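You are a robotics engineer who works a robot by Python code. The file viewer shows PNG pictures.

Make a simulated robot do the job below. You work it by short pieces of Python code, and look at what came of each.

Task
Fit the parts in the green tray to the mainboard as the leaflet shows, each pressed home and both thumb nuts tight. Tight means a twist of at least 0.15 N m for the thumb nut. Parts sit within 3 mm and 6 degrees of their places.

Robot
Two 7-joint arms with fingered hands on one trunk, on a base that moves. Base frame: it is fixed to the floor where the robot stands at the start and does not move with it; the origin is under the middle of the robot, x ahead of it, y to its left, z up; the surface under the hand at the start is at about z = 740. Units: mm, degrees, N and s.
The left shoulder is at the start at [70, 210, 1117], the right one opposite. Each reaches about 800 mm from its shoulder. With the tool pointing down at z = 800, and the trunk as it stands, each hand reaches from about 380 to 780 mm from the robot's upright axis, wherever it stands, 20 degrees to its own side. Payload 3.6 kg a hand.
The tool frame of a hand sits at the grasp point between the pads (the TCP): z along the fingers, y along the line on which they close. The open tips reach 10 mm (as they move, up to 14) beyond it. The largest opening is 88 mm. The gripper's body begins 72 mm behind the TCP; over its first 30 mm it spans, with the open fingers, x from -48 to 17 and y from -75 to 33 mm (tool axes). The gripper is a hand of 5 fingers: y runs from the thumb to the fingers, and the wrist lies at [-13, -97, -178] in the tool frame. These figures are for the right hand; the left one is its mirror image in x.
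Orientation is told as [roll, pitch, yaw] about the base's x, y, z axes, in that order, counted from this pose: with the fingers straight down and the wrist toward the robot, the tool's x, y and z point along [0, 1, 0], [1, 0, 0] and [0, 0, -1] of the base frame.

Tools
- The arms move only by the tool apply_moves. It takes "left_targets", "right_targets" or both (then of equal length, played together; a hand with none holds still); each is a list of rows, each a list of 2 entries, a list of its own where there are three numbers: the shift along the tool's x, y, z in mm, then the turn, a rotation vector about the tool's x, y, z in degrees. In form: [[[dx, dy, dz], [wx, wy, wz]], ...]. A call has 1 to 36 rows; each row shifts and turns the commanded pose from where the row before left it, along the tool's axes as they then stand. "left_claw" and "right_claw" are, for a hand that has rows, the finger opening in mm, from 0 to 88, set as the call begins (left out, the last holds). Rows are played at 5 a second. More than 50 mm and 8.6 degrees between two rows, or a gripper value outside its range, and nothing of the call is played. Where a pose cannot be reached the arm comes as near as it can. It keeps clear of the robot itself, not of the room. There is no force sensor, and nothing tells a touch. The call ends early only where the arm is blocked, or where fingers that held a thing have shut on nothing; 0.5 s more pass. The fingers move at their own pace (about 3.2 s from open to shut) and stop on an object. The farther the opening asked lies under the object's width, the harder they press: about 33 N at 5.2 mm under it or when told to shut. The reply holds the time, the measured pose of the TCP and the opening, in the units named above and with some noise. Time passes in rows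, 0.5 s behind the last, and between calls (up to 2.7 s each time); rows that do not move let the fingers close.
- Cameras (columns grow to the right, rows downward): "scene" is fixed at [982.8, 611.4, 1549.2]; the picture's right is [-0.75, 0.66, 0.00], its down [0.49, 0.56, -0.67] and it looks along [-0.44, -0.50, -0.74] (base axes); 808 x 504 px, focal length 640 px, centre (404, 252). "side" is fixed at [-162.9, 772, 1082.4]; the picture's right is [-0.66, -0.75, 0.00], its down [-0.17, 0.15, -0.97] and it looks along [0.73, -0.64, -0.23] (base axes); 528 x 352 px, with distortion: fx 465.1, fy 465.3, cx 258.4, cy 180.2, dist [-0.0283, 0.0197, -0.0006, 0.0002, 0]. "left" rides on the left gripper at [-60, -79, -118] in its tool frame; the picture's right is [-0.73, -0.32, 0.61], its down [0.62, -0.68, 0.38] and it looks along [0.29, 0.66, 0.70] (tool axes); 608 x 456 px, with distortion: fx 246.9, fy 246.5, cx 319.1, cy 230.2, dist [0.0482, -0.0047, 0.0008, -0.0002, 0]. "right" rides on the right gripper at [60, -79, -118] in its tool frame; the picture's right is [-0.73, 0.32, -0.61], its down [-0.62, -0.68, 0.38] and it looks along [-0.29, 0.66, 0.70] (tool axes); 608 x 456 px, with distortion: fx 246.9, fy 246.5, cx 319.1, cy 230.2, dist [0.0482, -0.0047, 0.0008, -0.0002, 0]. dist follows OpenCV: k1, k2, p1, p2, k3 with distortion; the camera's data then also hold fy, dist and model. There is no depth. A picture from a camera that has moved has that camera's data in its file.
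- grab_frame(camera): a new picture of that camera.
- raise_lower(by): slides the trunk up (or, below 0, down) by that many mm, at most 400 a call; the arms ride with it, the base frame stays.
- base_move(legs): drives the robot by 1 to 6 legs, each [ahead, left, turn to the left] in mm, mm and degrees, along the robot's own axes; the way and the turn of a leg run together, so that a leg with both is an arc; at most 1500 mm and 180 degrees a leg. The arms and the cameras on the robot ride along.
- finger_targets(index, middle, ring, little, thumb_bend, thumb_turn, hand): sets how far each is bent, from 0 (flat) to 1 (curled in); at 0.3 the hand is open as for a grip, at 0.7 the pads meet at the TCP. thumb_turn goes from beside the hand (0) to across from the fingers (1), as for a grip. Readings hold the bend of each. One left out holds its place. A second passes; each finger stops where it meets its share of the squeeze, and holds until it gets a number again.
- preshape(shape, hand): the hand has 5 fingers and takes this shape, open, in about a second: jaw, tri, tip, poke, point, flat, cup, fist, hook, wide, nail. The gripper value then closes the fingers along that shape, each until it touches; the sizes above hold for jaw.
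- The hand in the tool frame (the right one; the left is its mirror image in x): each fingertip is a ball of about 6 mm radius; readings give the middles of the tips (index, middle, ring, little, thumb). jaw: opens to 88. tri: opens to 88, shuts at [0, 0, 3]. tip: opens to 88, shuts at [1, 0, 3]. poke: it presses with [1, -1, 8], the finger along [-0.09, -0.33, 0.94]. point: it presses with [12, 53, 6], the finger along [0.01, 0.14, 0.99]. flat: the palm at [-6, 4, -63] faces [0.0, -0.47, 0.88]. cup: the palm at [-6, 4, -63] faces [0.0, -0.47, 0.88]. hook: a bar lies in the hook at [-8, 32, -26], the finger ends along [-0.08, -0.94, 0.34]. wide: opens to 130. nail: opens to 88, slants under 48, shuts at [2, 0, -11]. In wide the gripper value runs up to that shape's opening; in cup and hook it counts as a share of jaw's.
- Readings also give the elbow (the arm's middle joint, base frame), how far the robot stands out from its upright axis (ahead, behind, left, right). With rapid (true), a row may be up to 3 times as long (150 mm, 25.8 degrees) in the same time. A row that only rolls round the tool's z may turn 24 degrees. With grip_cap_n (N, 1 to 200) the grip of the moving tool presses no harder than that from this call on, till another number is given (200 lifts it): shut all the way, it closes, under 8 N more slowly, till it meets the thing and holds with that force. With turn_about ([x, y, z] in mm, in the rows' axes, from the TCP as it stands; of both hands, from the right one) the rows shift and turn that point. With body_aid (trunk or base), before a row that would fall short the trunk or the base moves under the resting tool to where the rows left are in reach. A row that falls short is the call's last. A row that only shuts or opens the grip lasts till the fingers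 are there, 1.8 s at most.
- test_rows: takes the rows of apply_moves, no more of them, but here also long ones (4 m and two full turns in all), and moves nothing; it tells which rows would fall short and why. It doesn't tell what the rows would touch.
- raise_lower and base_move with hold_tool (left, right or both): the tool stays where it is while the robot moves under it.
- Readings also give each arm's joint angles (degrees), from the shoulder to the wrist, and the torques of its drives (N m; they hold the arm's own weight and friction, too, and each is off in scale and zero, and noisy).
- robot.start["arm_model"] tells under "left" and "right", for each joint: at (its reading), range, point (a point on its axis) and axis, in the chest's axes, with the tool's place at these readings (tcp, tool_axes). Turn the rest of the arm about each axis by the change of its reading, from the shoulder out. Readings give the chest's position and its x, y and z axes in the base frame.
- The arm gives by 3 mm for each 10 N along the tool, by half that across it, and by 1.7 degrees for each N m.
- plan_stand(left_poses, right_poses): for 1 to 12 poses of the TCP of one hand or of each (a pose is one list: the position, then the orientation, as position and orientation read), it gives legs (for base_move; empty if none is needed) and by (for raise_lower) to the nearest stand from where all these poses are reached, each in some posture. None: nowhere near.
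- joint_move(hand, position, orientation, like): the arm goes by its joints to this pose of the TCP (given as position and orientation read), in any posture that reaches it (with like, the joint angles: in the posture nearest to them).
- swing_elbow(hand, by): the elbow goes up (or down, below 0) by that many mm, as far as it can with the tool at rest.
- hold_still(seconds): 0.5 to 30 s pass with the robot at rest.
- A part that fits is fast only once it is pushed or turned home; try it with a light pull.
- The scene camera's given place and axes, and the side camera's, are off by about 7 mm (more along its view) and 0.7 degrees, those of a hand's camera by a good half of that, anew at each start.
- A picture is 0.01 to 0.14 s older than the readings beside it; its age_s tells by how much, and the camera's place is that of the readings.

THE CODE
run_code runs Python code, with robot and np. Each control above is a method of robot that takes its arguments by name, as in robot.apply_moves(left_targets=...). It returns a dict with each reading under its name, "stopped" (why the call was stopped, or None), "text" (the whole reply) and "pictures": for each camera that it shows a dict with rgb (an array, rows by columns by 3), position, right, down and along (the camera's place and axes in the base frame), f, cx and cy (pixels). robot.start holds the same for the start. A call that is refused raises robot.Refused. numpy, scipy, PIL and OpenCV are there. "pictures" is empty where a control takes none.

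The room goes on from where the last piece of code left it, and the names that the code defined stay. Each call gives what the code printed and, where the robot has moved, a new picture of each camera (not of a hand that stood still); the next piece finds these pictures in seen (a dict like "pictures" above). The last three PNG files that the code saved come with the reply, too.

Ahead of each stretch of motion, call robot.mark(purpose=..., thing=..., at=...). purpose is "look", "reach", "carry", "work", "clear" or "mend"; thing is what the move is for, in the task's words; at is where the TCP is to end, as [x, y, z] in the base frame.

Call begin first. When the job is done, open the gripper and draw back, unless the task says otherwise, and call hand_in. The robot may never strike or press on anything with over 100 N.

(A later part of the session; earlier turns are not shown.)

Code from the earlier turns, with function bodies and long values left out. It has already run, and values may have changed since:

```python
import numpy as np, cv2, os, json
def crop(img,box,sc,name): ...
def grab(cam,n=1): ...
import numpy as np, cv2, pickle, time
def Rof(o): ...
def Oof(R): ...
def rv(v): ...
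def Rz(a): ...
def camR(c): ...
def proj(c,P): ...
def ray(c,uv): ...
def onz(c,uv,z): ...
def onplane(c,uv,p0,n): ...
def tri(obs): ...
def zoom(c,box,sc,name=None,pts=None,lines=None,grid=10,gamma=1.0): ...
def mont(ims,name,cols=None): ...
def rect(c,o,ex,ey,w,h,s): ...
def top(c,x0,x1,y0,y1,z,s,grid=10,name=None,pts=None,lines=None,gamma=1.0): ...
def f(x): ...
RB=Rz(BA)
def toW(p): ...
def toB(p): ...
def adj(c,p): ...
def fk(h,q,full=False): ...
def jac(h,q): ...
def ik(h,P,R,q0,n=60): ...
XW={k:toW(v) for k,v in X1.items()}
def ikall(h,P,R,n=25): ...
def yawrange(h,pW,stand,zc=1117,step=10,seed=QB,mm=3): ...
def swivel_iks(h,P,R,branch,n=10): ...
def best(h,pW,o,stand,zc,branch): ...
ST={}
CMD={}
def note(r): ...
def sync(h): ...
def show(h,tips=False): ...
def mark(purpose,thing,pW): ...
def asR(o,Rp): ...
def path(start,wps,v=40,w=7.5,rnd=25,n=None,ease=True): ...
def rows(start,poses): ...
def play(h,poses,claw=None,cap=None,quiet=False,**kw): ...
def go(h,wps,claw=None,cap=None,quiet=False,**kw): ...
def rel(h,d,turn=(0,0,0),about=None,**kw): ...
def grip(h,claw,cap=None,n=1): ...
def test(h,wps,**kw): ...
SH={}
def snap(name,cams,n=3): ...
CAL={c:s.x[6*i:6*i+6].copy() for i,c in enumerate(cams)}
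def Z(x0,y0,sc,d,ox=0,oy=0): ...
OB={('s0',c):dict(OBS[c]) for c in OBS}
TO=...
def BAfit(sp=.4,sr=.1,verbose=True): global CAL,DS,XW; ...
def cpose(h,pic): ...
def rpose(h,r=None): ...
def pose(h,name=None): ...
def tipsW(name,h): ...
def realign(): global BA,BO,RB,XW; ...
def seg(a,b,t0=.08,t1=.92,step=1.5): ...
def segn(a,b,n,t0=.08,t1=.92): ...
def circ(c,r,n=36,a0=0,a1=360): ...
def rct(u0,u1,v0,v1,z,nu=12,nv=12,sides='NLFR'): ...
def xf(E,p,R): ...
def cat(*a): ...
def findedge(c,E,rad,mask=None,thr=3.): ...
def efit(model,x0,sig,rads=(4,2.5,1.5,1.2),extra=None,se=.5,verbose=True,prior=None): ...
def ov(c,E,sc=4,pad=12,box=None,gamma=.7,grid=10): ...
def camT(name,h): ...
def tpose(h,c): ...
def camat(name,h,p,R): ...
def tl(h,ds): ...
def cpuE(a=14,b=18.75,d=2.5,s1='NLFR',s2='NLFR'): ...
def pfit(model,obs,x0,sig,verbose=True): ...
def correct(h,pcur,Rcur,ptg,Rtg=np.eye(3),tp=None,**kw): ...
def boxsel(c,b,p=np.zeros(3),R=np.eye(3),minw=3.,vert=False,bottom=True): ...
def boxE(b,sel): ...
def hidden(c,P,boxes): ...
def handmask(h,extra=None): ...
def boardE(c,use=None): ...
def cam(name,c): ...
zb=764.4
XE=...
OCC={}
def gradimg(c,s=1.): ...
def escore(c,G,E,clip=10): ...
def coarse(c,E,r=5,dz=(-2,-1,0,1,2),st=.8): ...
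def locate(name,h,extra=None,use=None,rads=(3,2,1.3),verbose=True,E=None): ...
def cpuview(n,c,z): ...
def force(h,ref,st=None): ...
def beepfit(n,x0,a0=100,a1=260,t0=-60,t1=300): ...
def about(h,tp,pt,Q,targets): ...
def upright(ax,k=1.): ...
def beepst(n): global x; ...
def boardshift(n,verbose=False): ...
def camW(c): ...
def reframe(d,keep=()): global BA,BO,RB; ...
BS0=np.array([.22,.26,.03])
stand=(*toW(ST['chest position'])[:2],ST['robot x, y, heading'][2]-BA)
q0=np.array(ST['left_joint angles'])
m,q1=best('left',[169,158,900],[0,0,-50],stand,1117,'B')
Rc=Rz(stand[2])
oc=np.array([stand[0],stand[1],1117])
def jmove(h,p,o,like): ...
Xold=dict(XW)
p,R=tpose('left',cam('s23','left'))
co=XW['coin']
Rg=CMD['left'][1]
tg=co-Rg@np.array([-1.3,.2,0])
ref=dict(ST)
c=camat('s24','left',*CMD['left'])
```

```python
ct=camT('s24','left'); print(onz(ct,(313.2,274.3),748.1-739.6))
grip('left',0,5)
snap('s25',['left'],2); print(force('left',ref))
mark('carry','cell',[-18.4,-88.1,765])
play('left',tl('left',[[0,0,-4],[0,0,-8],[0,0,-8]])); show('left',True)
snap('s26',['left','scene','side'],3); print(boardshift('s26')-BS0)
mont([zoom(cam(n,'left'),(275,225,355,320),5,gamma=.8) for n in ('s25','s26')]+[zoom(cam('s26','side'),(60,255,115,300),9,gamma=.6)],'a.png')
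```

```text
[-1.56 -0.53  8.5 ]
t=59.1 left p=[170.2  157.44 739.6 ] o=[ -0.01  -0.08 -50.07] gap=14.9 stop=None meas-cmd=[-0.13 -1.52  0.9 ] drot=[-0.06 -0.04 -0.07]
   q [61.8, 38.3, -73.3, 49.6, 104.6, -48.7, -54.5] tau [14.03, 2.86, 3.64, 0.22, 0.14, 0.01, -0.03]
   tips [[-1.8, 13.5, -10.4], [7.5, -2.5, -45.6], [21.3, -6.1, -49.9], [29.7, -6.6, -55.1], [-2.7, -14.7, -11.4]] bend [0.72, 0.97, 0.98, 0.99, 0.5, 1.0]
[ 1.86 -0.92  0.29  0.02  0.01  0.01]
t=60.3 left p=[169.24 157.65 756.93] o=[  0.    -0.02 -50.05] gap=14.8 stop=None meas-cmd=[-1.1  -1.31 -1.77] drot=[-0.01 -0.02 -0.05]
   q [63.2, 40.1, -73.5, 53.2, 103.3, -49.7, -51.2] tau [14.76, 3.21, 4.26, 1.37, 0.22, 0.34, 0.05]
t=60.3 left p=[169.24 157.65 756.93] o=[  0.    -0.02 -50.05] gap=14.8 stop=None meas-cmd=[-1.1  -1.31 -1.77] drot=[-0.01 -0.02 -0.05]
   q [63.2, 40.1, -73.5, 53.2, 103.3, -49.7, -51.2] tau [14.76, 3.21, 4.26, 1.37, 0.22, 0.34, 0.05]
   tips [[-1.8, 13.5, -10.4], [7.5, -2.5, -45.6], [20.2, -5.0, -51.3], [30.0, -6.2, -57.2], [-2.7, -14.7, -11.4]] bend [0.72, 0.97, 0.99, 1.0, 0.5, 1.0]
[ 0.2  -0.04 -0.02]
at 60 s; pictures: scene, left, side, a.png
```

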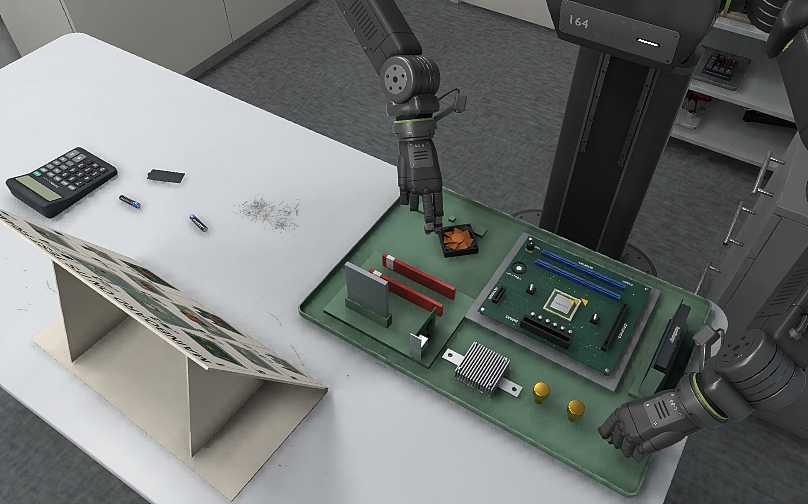

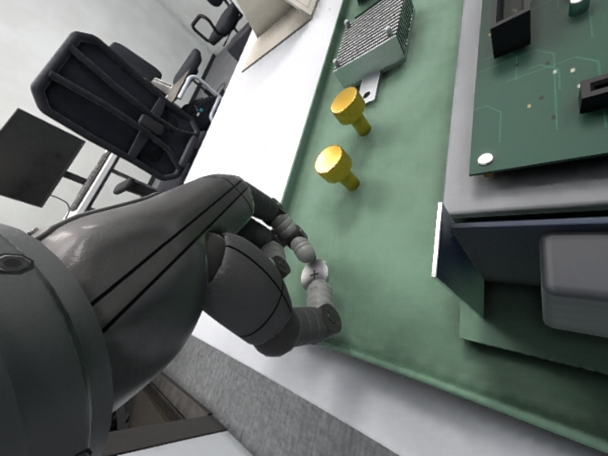

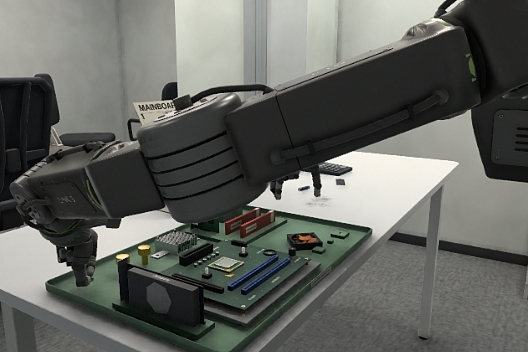

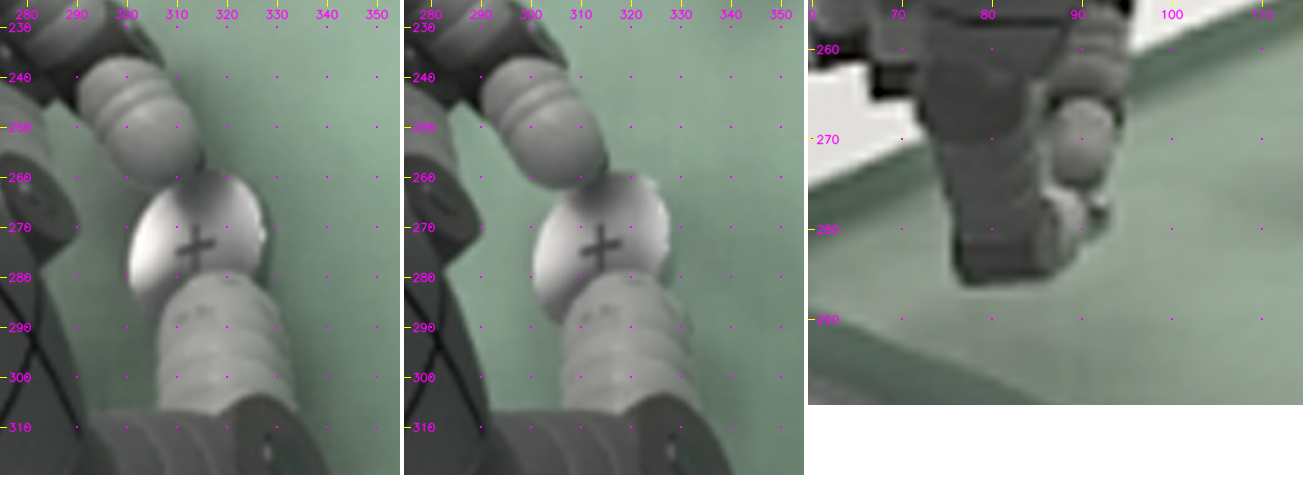

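```python
Rg=Rof([0,0,-20]); cs_=np.array([-18.5,-88.1,0]); tg=cs_-Rg@np.array([-1,-1,0])
go('left',[([166,140,845],None),(tg+[14,18,825],Rg),(tg+[0,0,795],Rg),(tg+[0,0,771],Rg)],v=25,w=6,rnd=30)
snap('s27',['left','scene','side','right'],3); show('left',True)
OCC['beep']=[-68.5,-56.4,-96.6,-84.6,764,783]
c=locate('s27','left'); cr=locate('s27','right')
E=cat(circ([-18.5,-88.1,767.5],10.5,24),circ([-18.5,-88.1,767.5],12.7,24))
mont([ov(c,c['E'],1.5,box=(260,0,608,456),grid=0),ov(c,E,7,pad=22),ov(cr,E,8,pad=20),ov(cam('s27','side'),E,10,pad=16)],'a.png',2)
```

```text
t=65.6 left p=[-17.44 -88.   770.98] o=[ -0.11   0.   -20.09] gap=14.4 stop=None meas-cmd=[-0.22 -0.5  -0.02] drot=[-0.1   0.04 -0.09]
   q [61.4, 33.9, -91.1, 116.7, 26.0, -71.2, 71.8] tau [11.63, 0.8, 4.89, 2.71, -0.38, 0.22, 0.05]
t=65.6 left p=[-17.44 -88.   770.98] o=[ -0.11   0.   -20.09] gap=14.4 stop=None meas-cmd=[-0.22 -0.5  -0.02] drot=[-0.1   0.04 -0.09]
   q [61.4, 33.9, -91.1, 116.7, 26.0, -71.2, 71.8] tau [11.63, 0.8, 4.89, 2.71, -0.38, 0.22, 0.05]
   tips [[-1.2, 11.9, -9.2], [7.5, -2.5, -45.6], [20.5, -5.3, -53.3], [30.0, -6.2, -57.2], [-2.6, -15.1, -10.9]] bend [0.73, 0.97, 0.99, 1.0, 0.5, 1.0]
x [ 0.23  1.17  1.01 -0.15 -0.03 -0.08] 
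  sd [0.41 0.47 0.45 0.15 0.15 0.1 ] [(144, 495, 0.17)]
  true tool [-17.55 -86.78 769.62] [ -0.09   0.07 -19.93] true-cmd [-0.33  0.73 -1.38] true-cam [-0.11  1.23 -1.36] true-read [-0.13  0.23 -1.88]
x [ 0.43  1.18  1.06  0.46 -0.18 -0.05] 
  sd [0.82 0.6  0.6  0.14 0.16 0.11] [(203, 395, 0.5)]
  true tool [  10.8  -245.71  835.1 ] [ 0.06 -0.23 42.15] true-cmd [ 0.8  -0.71  0.1 ] true-cam [ 0.9   0.33 -0.9 ] true-read [ 0.95  1.1  -0.6 ]
at 66 s; pictures: scene, left, side, a.png
```

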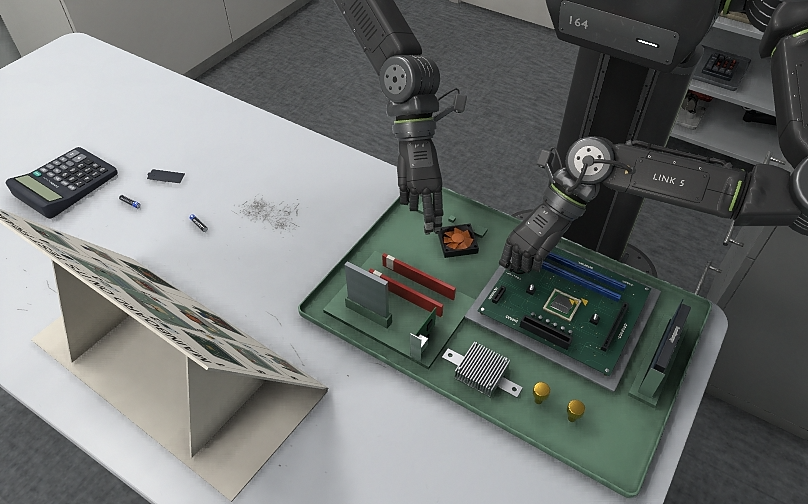

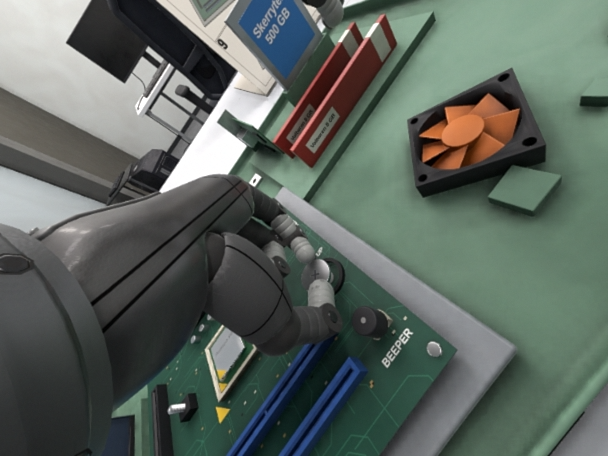

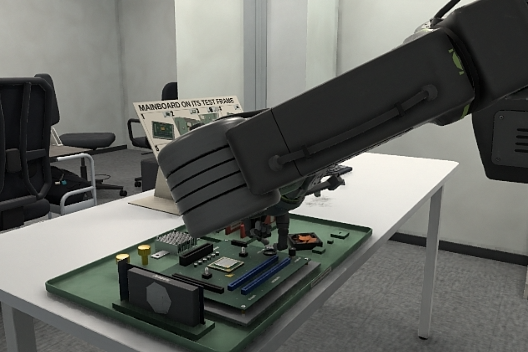

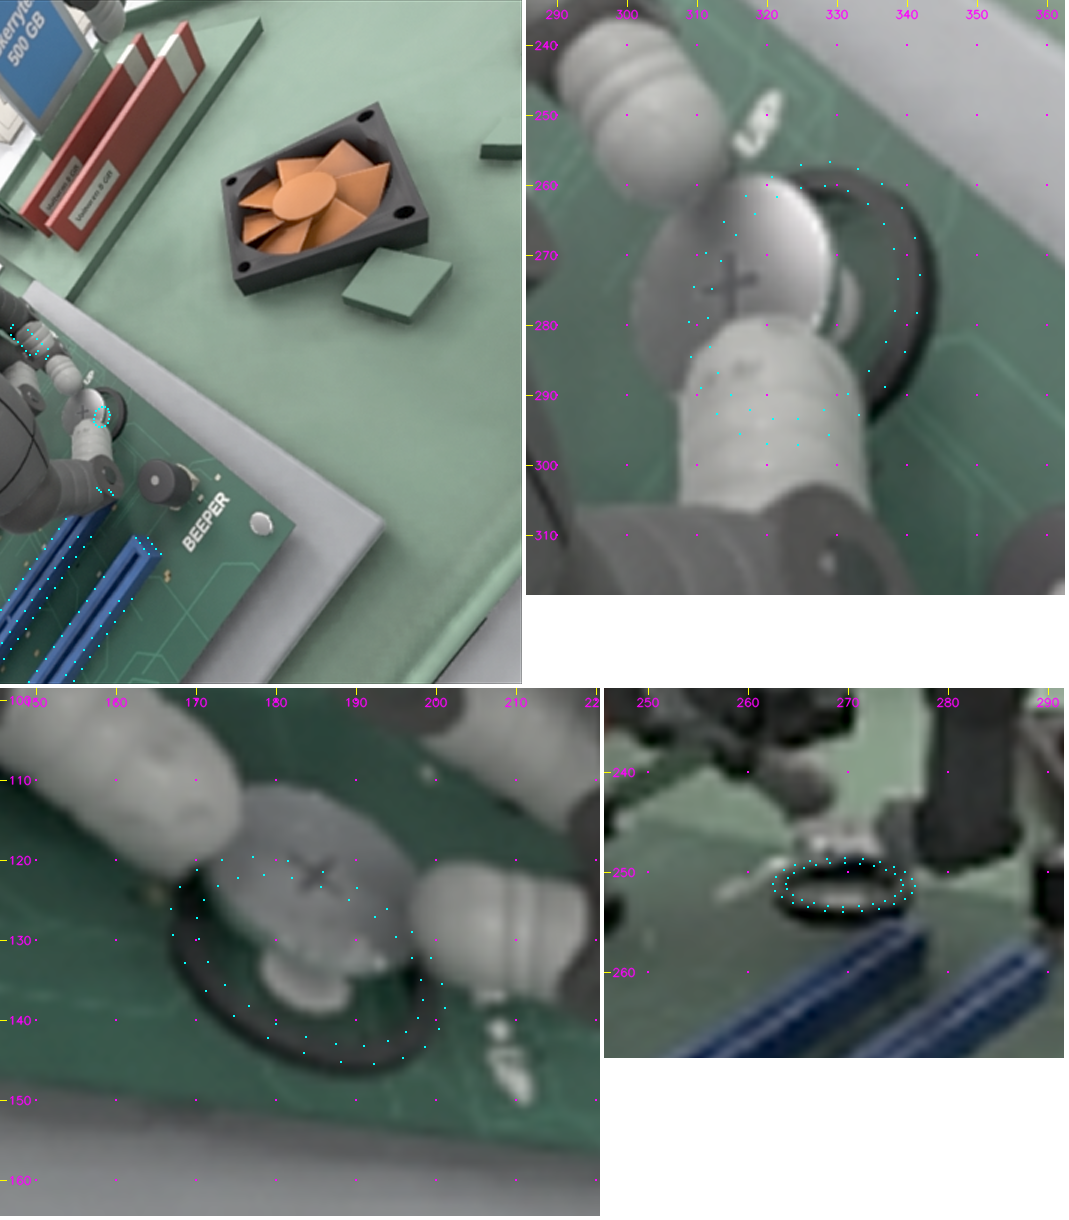

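```python
views=[cam(n,'right') for n in ('s8','s9','s11','s12')]+[locate('s22','right',verbose=False)]
m=lambda x:[(c,cat(circ([x[0],x[1],x[2]],x[3],24),circ([x[0],x[1],x[2]],x[4],24),circ([x[0],x[1],x[5]],x[6],24))) for c in views]
xr=efit(m,[-18.5,-88.1,767,10.6,12.8,764.5,4.2],[1,1,1,1,1,.5,1],rads=(1.5,1.2,1.2))
views2=[cam(n,'right') for n in ('s17','s18','s21','s22','s9')]
m2=lambda x:[(c,cat(rct(x[0],x[1],x[2],x[3],zb,20,20),*[circ([a*86.3,b*99.1,765.5],x[4],10) for a in (1,-1) for b in (1,-1)])) for c in views2]
xo=efit(m2,[-92.2,92.2,-105,105,3.1],[1,1,1,1,.5],rads=(2,1.5,1.2))
XE['outline']=rct(*xo[:4],zb,20,20); XE['screws']=cat(*[circ([a*86.3,b*99.1,765.5],xo[4],10) for a in (1,-1) for b in (1,-1)])
XE['beep']=circ([-62.45,-90.6,783],1.4,8)
XE['ring']=cat(circ(xr[:3],xr[3],20),circ(xr[:3],xr[4],20))
XE['fanholes']=cat(*[circ(XW[k],3.1,10) for k in ('f1','f2','f3','f4')])
c=locate('s27','left',[[[298,255],[332,255],[332,295],[298,295]]]); cr=dict(locate('s22','right')); cr['rgb']=SH['s27']['right']['rgb']
cs=[{k:v for k,v in q.items() if k!='mask'} for q in (c,cr)]
X,res=tri([(c,(315.2,274.2)),(cr,(184.9,122.1))]); print(X,res)
m3=lambda x:[(cs[0],xf(cat(circ([0,0,0],x[5],16,20,110),circ([0,0,0],x[5],10,-70,-25)),x[:3],rv([x[3],x[4],0]))),(cs[1],xf(circ([0,0,0],x[5],20,10,130),x[:3],rv([x[3],x[4],0])))]
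xc=efit(m3,[*X,0,0,10],[.3,.3,.3,10,10,.3],rads=(2,1.5,1.2))
mont([ov(*m(xr)[2],7),ov(*m(xr)[4],7)]+[ov(cc_,cat(E,XE['ring']),7) for cc_,E in m3(xc)],'a.png')
```

```text
x [-18.35 -88.25 767.02  10.14  12.57 764.23   4.13] 
  sd [0.04 0.06 0.07 0.04 0.05 0.07 0.04] [(71, 72, 0.1), (69, 72, 0.11), (72, 72, 0.09), (71, 72, 0.12), (68, 72, 0.11)]
x [ -92.68   91.19 -105.09  105.13    2.73] 
  sd [0.04 0.16 0.19 0.05 0.06] [(77, 120, 0.34), (74, 120, 0.17), (77, 120, 0.46), (78, 120, 0.33), (42, 120, 0.15)]
x [ 0.14  1.48  0.92 -0.06 -0.05 -0.11] 
  sd [0.24 0.28 0.11 0.1  0.1  0.03] [(209, 680, 0.22)]
  true tool [-17.55 -86.67 769.7 ] [ -0.13  -0.02 -19.96] true-cmd [-0.33  0.84 -1.3 ] true-cam [-0.11  1.34 -1.28] true-read [-0.13  0.34 -1.8 ]
x [-0.92 -0.51 -0.37  0.14  0.16  0.13] 
  sd [0.42 0.25 0.26 0.05 0.09 0.05] [(459, 591, 0.21)]
  true tool [   9.72 -245.9   836.38] [-0.18 -0.22 41.78] true-cmd [-0.28 -0.9   1.38] true-cam [-0.55  0.93  0.19] true-read [-1.51  0.49  1.68]
[-20.68 -87.57 778.85] [-0.42 -0.07 -0.41  0.42]
x [-20.65 -87.49 778.85  10.25  -1.58   9.93] 
  sd [0.28 0.23 0.27 2.64 3.04 0.15] [(25, 26, 0.18), (19, 20, 0.24)]
at 66 s; pictures: a.png
```

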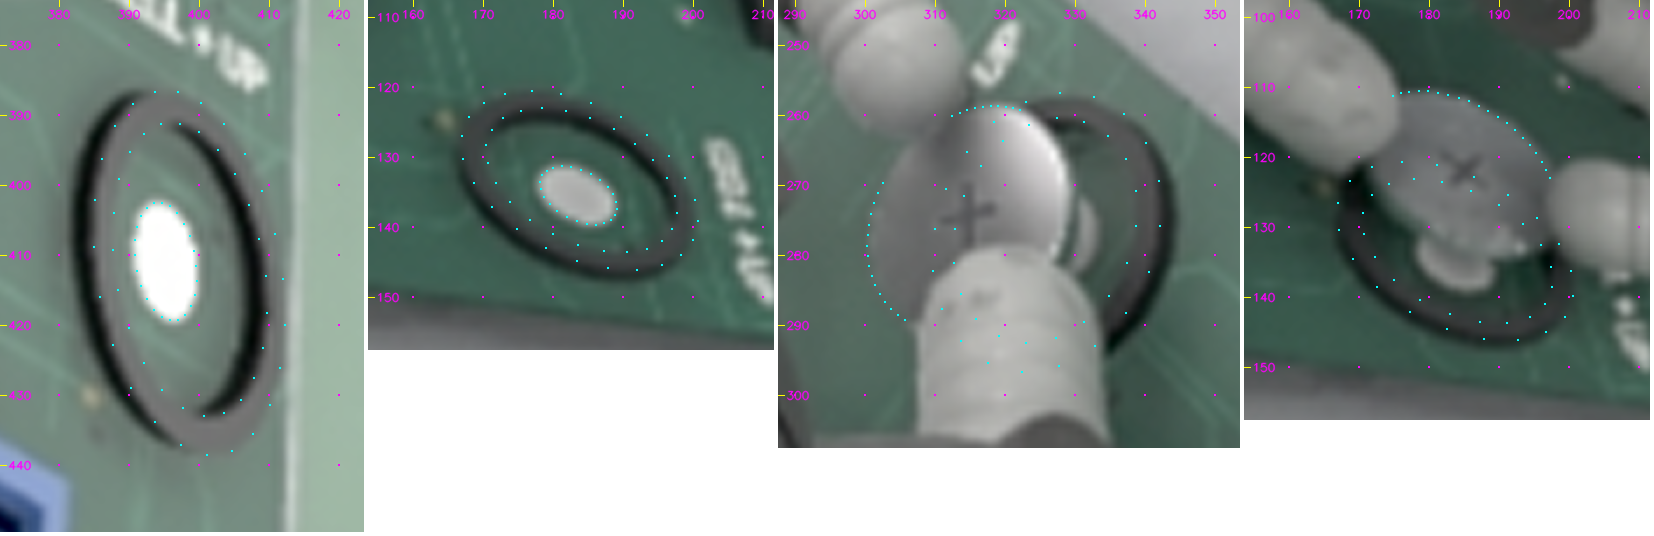

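```python
RC=np.array([-18.35,-88.25,766.7]); XE['ring']=cat(circ(RC,10.3,20),circ(RC,12.5,20))
p,R=CMD['left']
play('left',[(p+[1.6,-.5,-3],R),(p+[2.3,-.75,-6],R),(p+[2.3,-.75,-7.6],R)])
def cellview(n):
    snap(n,['left','side','right'],4); show('left',True)
    c=locate(n,'left',[[[298,255],[332,255],[332,295],[298,295]]]); cr['rgb']=SH[n]['right']['rgb']
    mont([ov(c,XE['ring'],9,box=(290,245,345,300)),ov(cr,XE['ring'],9,box=(158,108,213,156)),ov(cam(n,'side'),XE['ring'],12,pad=10)],'a.png'); return c
c=cellview('s28')
```

```text
t=66.7 left p=[-14.84 -88.4  764.24] o=[ -0.07  -0.01 -20.16] gap=14.4 stop=None meas-cmd=[ 0.08 -0.14  0.84] drot=[-0.07  0.01 -0.16]
   q [60.8, 33.5, -91.4, 115.3, 25.3, -70.2, 71.7] tau [11.07, 0.75, 5.1, 2.26, -0.46, 0.19, -0.03]
t=66.7 left p=[-14.84 -88.4  764.24] o=[ -0.07  -0.01 -20.16] gap=14.4 stop=None meas-cmd=[ 0.08 -0.14  0.84] drot=[-0.07  0.01 -0.16]
   q [60.8, 33.5, -91.4, 115.3, 25.3, -70.2, 71.7] tau [11.07, 0.75, 5.1, 2.26, -0.46, 0.19, -0.03]
   tips [[-1.2, 11.9, -9.2], [7.5, -2.5, -45.6], [20.5, -5.3, -53.3], [30.0, -6.2, -57.2], [-2.6, -15.1, -10.9]] bend [0.73, 0.97, 0.99, 1.0, 0.5, 1.0]
x [ 0.35  1.21  0.99 -0.09  0.09 -0.21] 
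  sd [0.23 0.26 0.11 0.1  0.09 0.04] [(192, 682, 0.25)]
  true tool [-15.18 -87.55 762.61] [ -0.24   0.05 -19.99] true-cmd [-0.26  0.7  -0.79] true-cam [-0.34  0.85 -1.63] true-read [-1.33  0.43 -1.09]
at 67 s; pictures: scene, left, side, a.png
```

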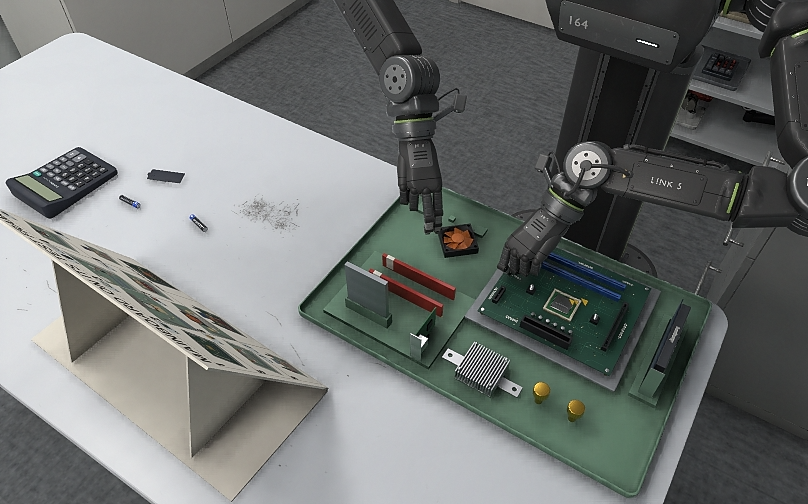

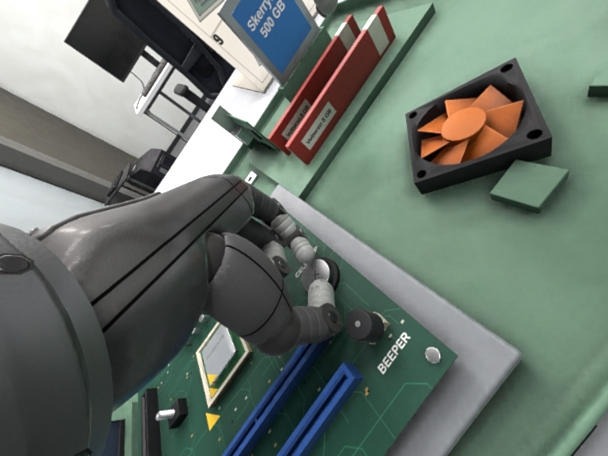

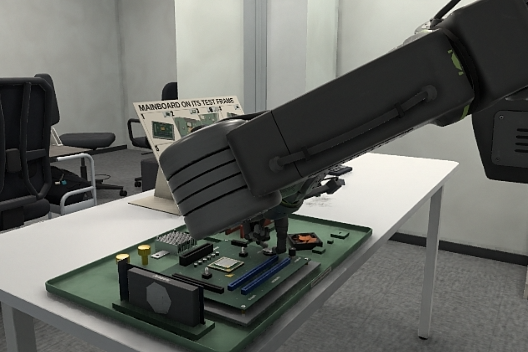

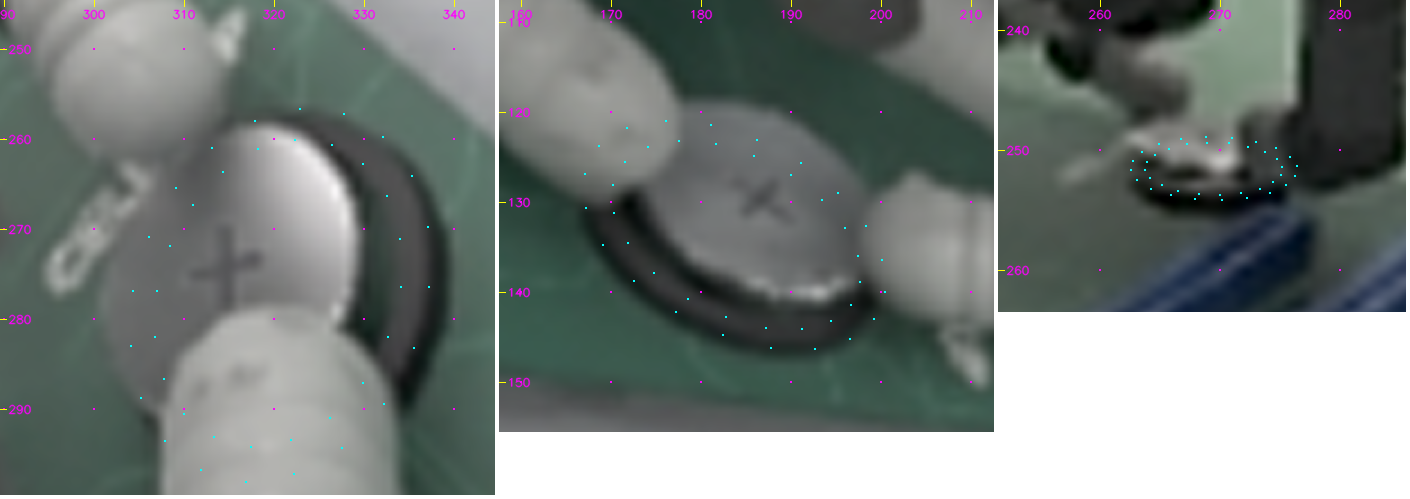

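```python
X,res=tri([(c,(314.65,274.25)),(cr,(186.8,129.65))]); print(X,res,proj(cam('s28','side'),X))
d=RC-X; d[2]=0; print(d)
if np.linalg.norm(d)<1.5:
    p,R=CMD['left']; ref=dict(ST)
    play('left',[(p+d+[0,0,-1.2],R),(p+d+[0,0,-2.2],R),(p+d+[0,0,-2.9],R)]); print(force('left',ref))
    c=cellview('s29'); os.replace('a.png','b.png')
    p,R=CMD['left']; mark('clear','cell',p+[0,0,11])
    play('left',[(p+[0,0,z],R) for z in (.2,.4,.7,1,1.5,5,11)],claw=24)
    c=cellview('s30')
```

```text
[-17.7  -88.1  771.38] [-0.31 -0.05 -0.31  0.33] [269.14 249.05]
[-0.65 -0.15  0.  ]
t=67.4 left p=[-15.47 -88.68 762.62] o=[ -0.16  -0.07 -20.13] gap=14.7 stop=None meas-cmd=[ 0.09 -0.27  2.12] drot=[-0.18 -0.01 -0.13]
   q [60.5, 33.5, -91.5, 115.2, 24.9, -70.1, 71.8] tau [9.87, -0.08, 4.27, 2.0, -0.21, 0.1, 0.03]
[ 0.36  0.79  2.41 -0.04  0.   -0.09]
t=67.4 left p=[-15.47 -88.68 762.62] o=[ -0.16  -0.07 -20.13] gap=14.7 stop=None meas-cmd=[ 0.09 -0.27  2.12] drot=[-0.18 -0.01 -0.13]
   q [60.5, 33.5, -91.5, 115.2, 24.9, -70.1, 71.8] tau [9.87, -0.08, 4.27, 2.0, -0.21, 0.1, 0.03]
   tips [[-2.4, 12.9, -10.6], [7.5, -2.5, -45.6], [20.5, -5.3, -53.3], [30.0, -6.2, -57.2], [-2.6, -15.1, -10.9]] bend [0.73, 0.97, 0.99, 1.0, 0.5, 1.0]
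x [ 0.4   1.8   1.31 -0.09  0.   -0.16] 
  sd [0.23 0.26 0.1  0.1  0.09 0.03] [(179, 682, 0.2)]
  true tool [-15.72 -87.23 760.66] [ -0.24  -0.04 -19.97] true-cmd [-0.15  1.17  0.16] true-cam [-0.25  1.45 -1.96] true-read [ 0.29  1.35 -1.04]
t=69.9 left p=[-16.02 -88.88 769.49] o=[ -0.09  -0.06 -20.06] gap=24.0 stop=None meas-cmd=[-0.46 -0.48 -2.01] drot=[-0.11 -0.03 -0.06]
   q [61.2, 33.6, -90.8, 116.1, 26.0, -71.2, 71.5] tau [11.86, -0.09, 5.32, 2.51, -0.35, 0.05, -0.01]
   tips [[-2.2, 18.0, -10.2], [6.3, -2.4, -39.8], [21.2, -6.0, -46.1], [30.9, -6.5, -52.4], [-1.5, -19.5, -12.1]] bend [0.7, 0.93, 0.95, 0.96, 0.5, 1.0]
t=69.9 left p=[-16.02 -88.88 769.49] o=[ -0.09  -0.06 -20.06] gap=24.0 stop=None meas-cmd=[-0.46 -0.48 -2.01] drot=[-0.11 -0.03 -0.06]
   q [61.2, 33.6, -90.8, 116.1, 26.0, -71.2, 71.5] tau [11.86, -0.09, 5.32, 2.51, -0.35, 0.05, -0.01]
   tips [[-2.2, 18.0, -10.2], [6.3, -2.4, -39.8], [21.2, -6.0, -46.1], [30.9, -6.5, -52.4], [-1.5, -19.5, -12.1]] bend [0.7, 0.93, 0.95, 0.96, 0.5, 1.0]
x [-0.5   0.52  0.24 -0.03  0.01 -0.15] 
  sd [0.23 0.29 0.12 0.1  0.09 0.04] [(204, 681, 0.22)]
  true tool [-15.9  -88.16 769.35] [ -0.19  -0.08 -19.95] true-cmd [-0.33  0.24 -2.15] true-cam [ 0.13  0.73 -0.14] true-read [ 0.17  0.61 -2.45]
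at 70 s; pictures: scene, left, side, b.png, a.png
```

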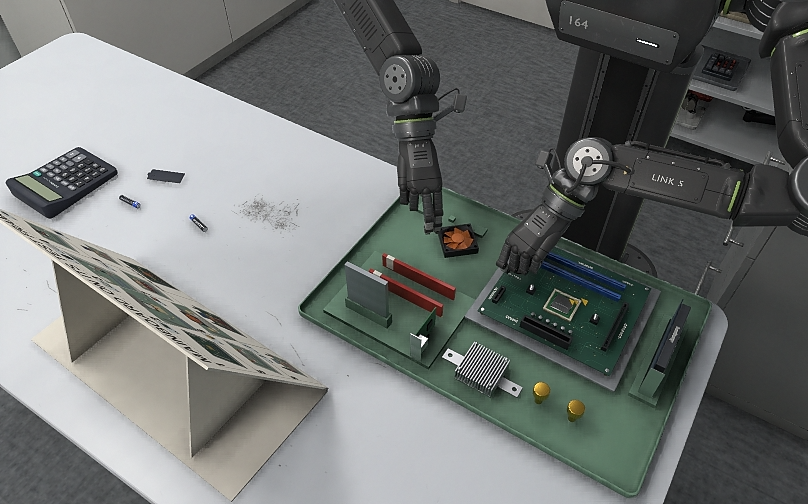

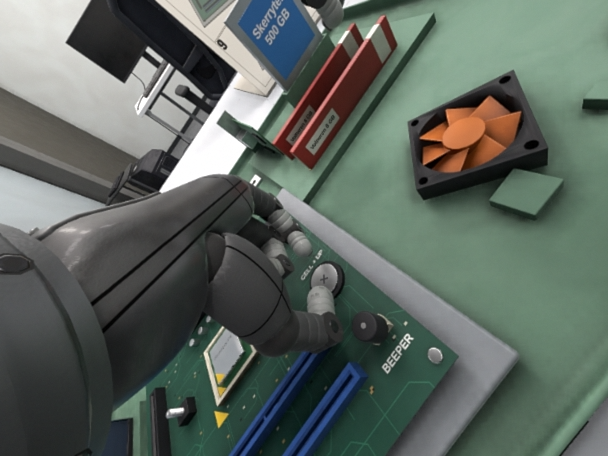

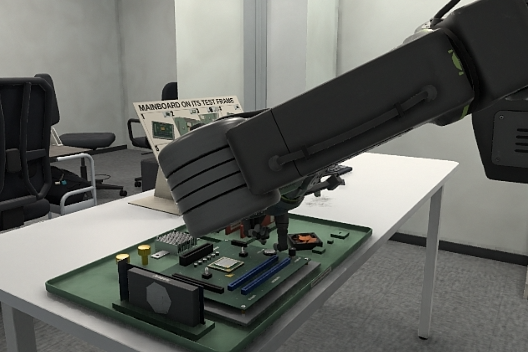

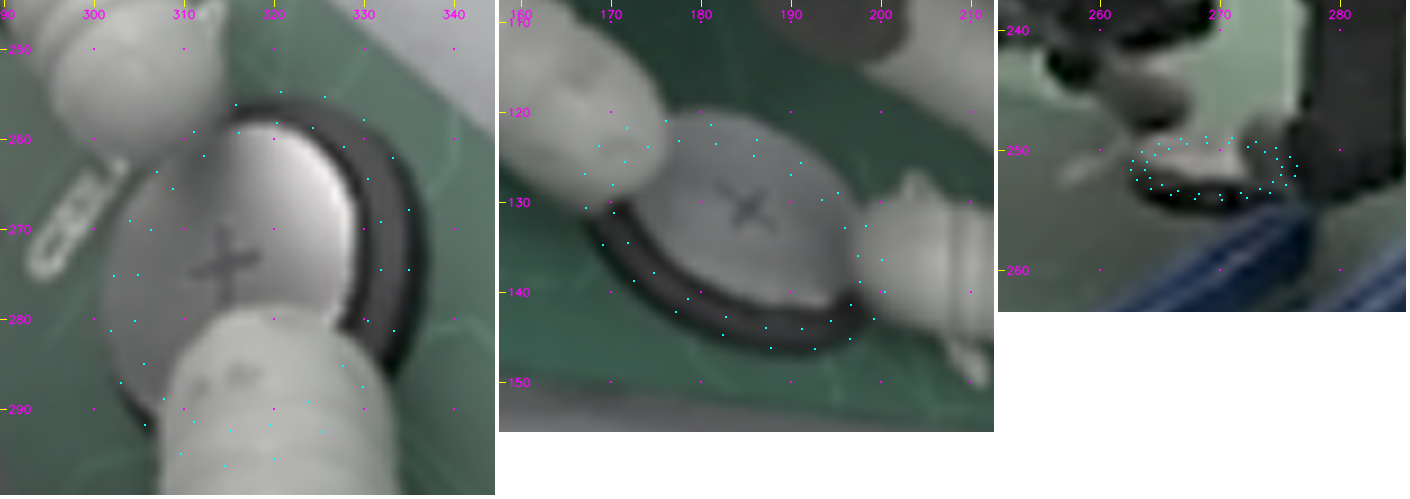

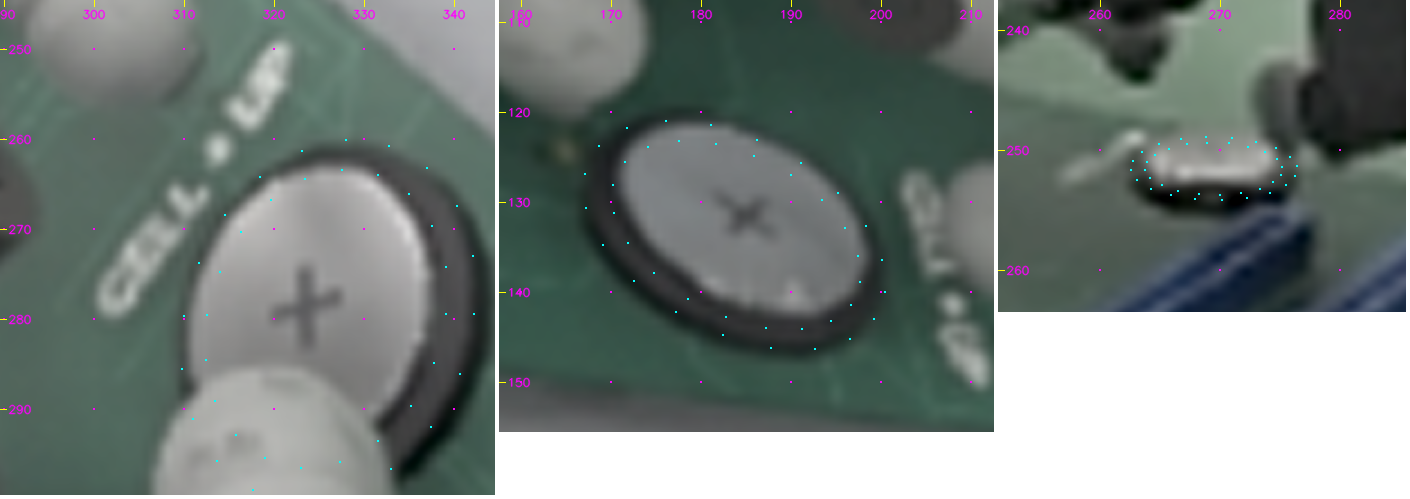

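```python
X,res=tri([(c,(323.55,278.55)),(cr,(184.9,131.5))]); print(X,res)
p,R=CMD['left']; tg=RC-R@np.array([-1.8,-.6,0])+[.3,-.6,0]; ref=dict(ST)
mark('work','cell',[*tg[:2],756])
play('left',[(np.array([*tg[:2],z]),R) for z in (771,770,769,767.5,765.5,763,760.5,758,756)],claw=0,cap=8); print(force('left',ref))
c=cellview('s31')
```

```text
[-18.72 -88.47 769.31] [-0.25 -0.05 -0.25  0.24]
t=72.3 left p=[-17.15 -91.17 760.77] o=[ -0.28  -0.26 -20.27] gap=0.0 stop=None meas-cmd=[-0.28 -3.8   4.77] drot=[-0.36 -0.15 -0.27]
   q [59.8, 33.5, -91.1, 115.1, 24.4, -69.8, 71.6] tau [7.6, 3.35, 1.44, -1.19, -0.13, -1.33, -0.15]
   tips [[-3.7, 0.4, -11.6], [6.7, -2.9, -45.1], [21.2, -6.4, -51.5], [31.1, -5.9, -55.6], [-0.1, -6.4, -13.0]] bend [0.77, 0.97, 0.99, 1.0, 0.53, 1.0]
[-3.83 -3.5  12.94  0.01  0.06 -0.09]
t=72.3 left p=[-17.15 -91.17 760.77] o=[ -0.28  -0.26 -20.27] gap=0.0 stop=None meas-cmd=[-0.28 -3.8   4.77] drot=[-0.36 -0.15 -0.27]
   q [59.8, 33.5, -91.1, 115.1, 24.4, -69.8, 71.6] tau [7.6, 3.35, 1.44, -1.19, -0.13, -1.33, -0.15]
   tips [[-3.7, 0.4, -11.6], [6.7, -2.9, -45.1], [21.2, -6.4, -51.5], [31.1, -5.9, -55.6], [-0.1, -6.4, -13.0]] bend [0.77, 0.97, 0.99, 1.0, 0.53, 1.0]
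x [-0.94  2.71  0.88  0.02  0.03 -0.21] 
  sd [0.26 0.28 0.11 0.1  0.1  0.03] [(168, 683, 0.18)]
  true tool [-17.24 -88.53 759.59] [ -0.45  -0.32 -20.15] true-cmd [-0.37 -1.17  3.59] true-cam [-0.09  2.63 -1.18] true-read [-0.33  0.61 -0.81]
at 72 s; pictures: scene, left, side, a.png
```

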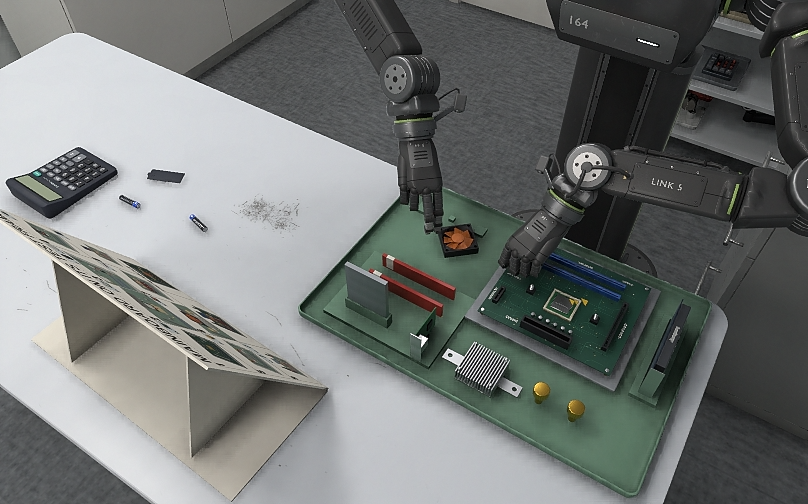

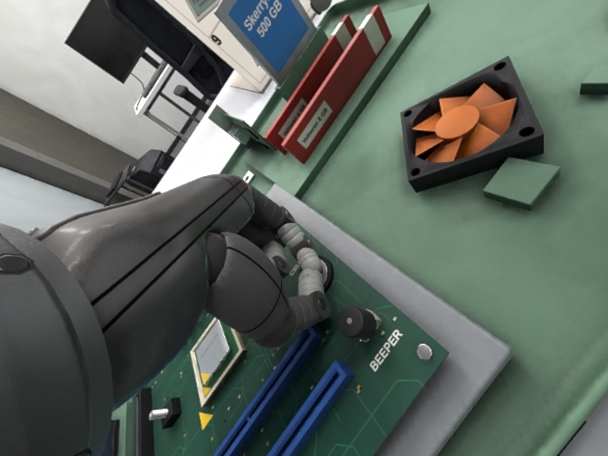

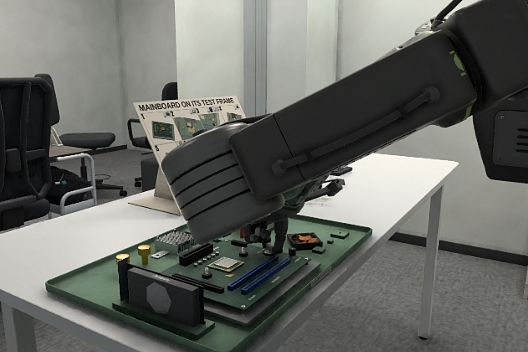

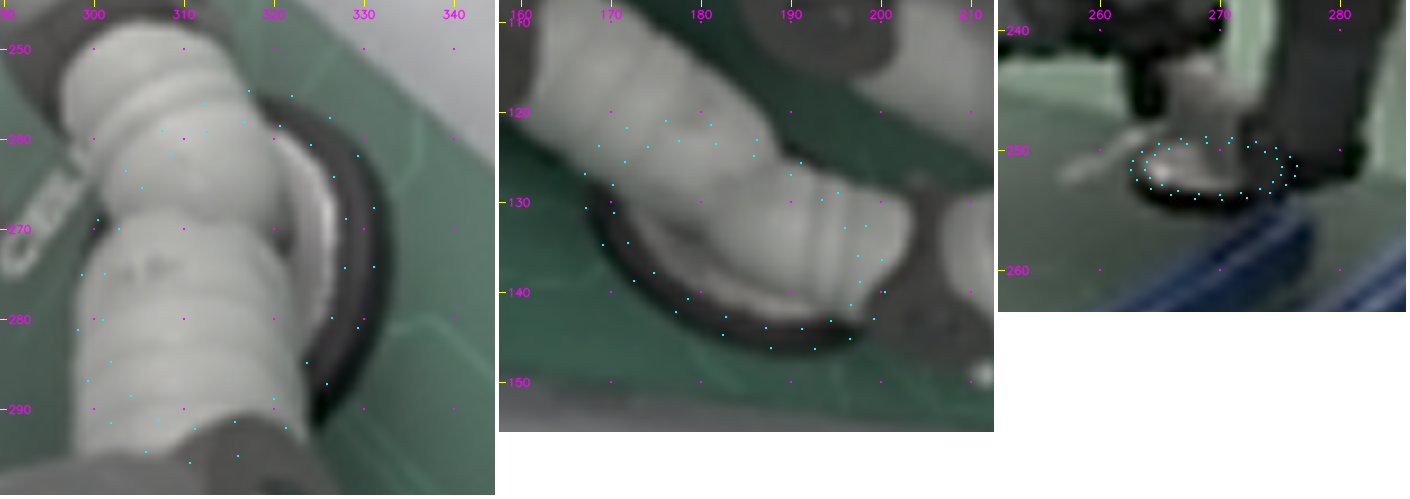

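```python
hs=(XW['hL']+XW['hR'])/2; print(hs)
p,R=CMD['left']; Rg=Rof([0,0,0])
mark('reach','heat sink',[*hs[:2],766])
go('left',[(p+[2,2,55],None),([*hs[:2],830],Rg)],v=35,rnd=35)
note(robot.preshape(shape='tri',hand='left'))
go('left',[([*hs[:2],800],Rg)],v=15,claw=76,cap=20)
snap('s32',['left','scene','side','right'],3); print(boardshift('s32')-BS0)
c=locate('s32','left'); cr['rgb']=SH['s32']['right']['rgb']
mont([zoom(c,(265,195,440,385),4.5,pts=proj(c,np.array([XW['hL'],XW['hR']])),gamma=.9),ov(cr,XE['ring'],9,box=(158,108,213,156)),zoom(cam('s22','right'),(292,102,357,192),7),zoom(cam('s23','left'),(335,0,430,125),5)],'a.png',2)
```

```text
[173.84 -52.75 748.4 ]
t=74.7 left p=[173.25 -53.23 830.27] o=[ 0.28  0.23 -0.28] gap=0.0 stop=None meas-cmd=[-0.58 -0.48  0.27] drot=[ 0.28  0.23 -0.28]
   q [72.3, 21.8, -82.1, 77.6, 41.5, -68.0, 62.2] tau [15.3, -0.74, 5.49, 1.48, -0.38, 0.31, 0.09]
t=76.7 left p=[172.93 -54.31 799.47] o=[ 0.12  0.12 -0.27] gap=75.7 stop=None meas-cmd=[-0.91 -1.56 -0.53] drot=[ 0.12  0.12 -0.27]
   q [69.4, 20.8, -82.8, 75.1, 38.9, -65.0, 62.9] tau [14.83, -0.03, 5.45, 1.43, -0.39, 0.27, 0.07]
   tips [[-7.1, 40.6, 4.7], [7.1, 42.7, 2.8], [20.8, -6.0, -47.2], [31.3, -7.3, -53.4], [0.2, -40.6, 3.1]] bend [0.36, 0.37, 0.95, 0.97, 0.37, 0.98]
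[-0.05 -0.08 -0.24]
x [-0.5   1.3   1.34 -0.56 -0.43 -0.48] 
  sd [1.26 1.17 1.41 0.29 0.33 0.28] [(15, 319, 0.24)]
  true tool [172.15 -51.25 798.54] [0.28 0.11 0.57] true-cmd [-1.68  1.5  -1.46] true-cam [-0.77  3.06 -0.93] true-read [ 0.72  2.94 -3.16]
at 77 s; pictures: scene, left, side, a.png
```

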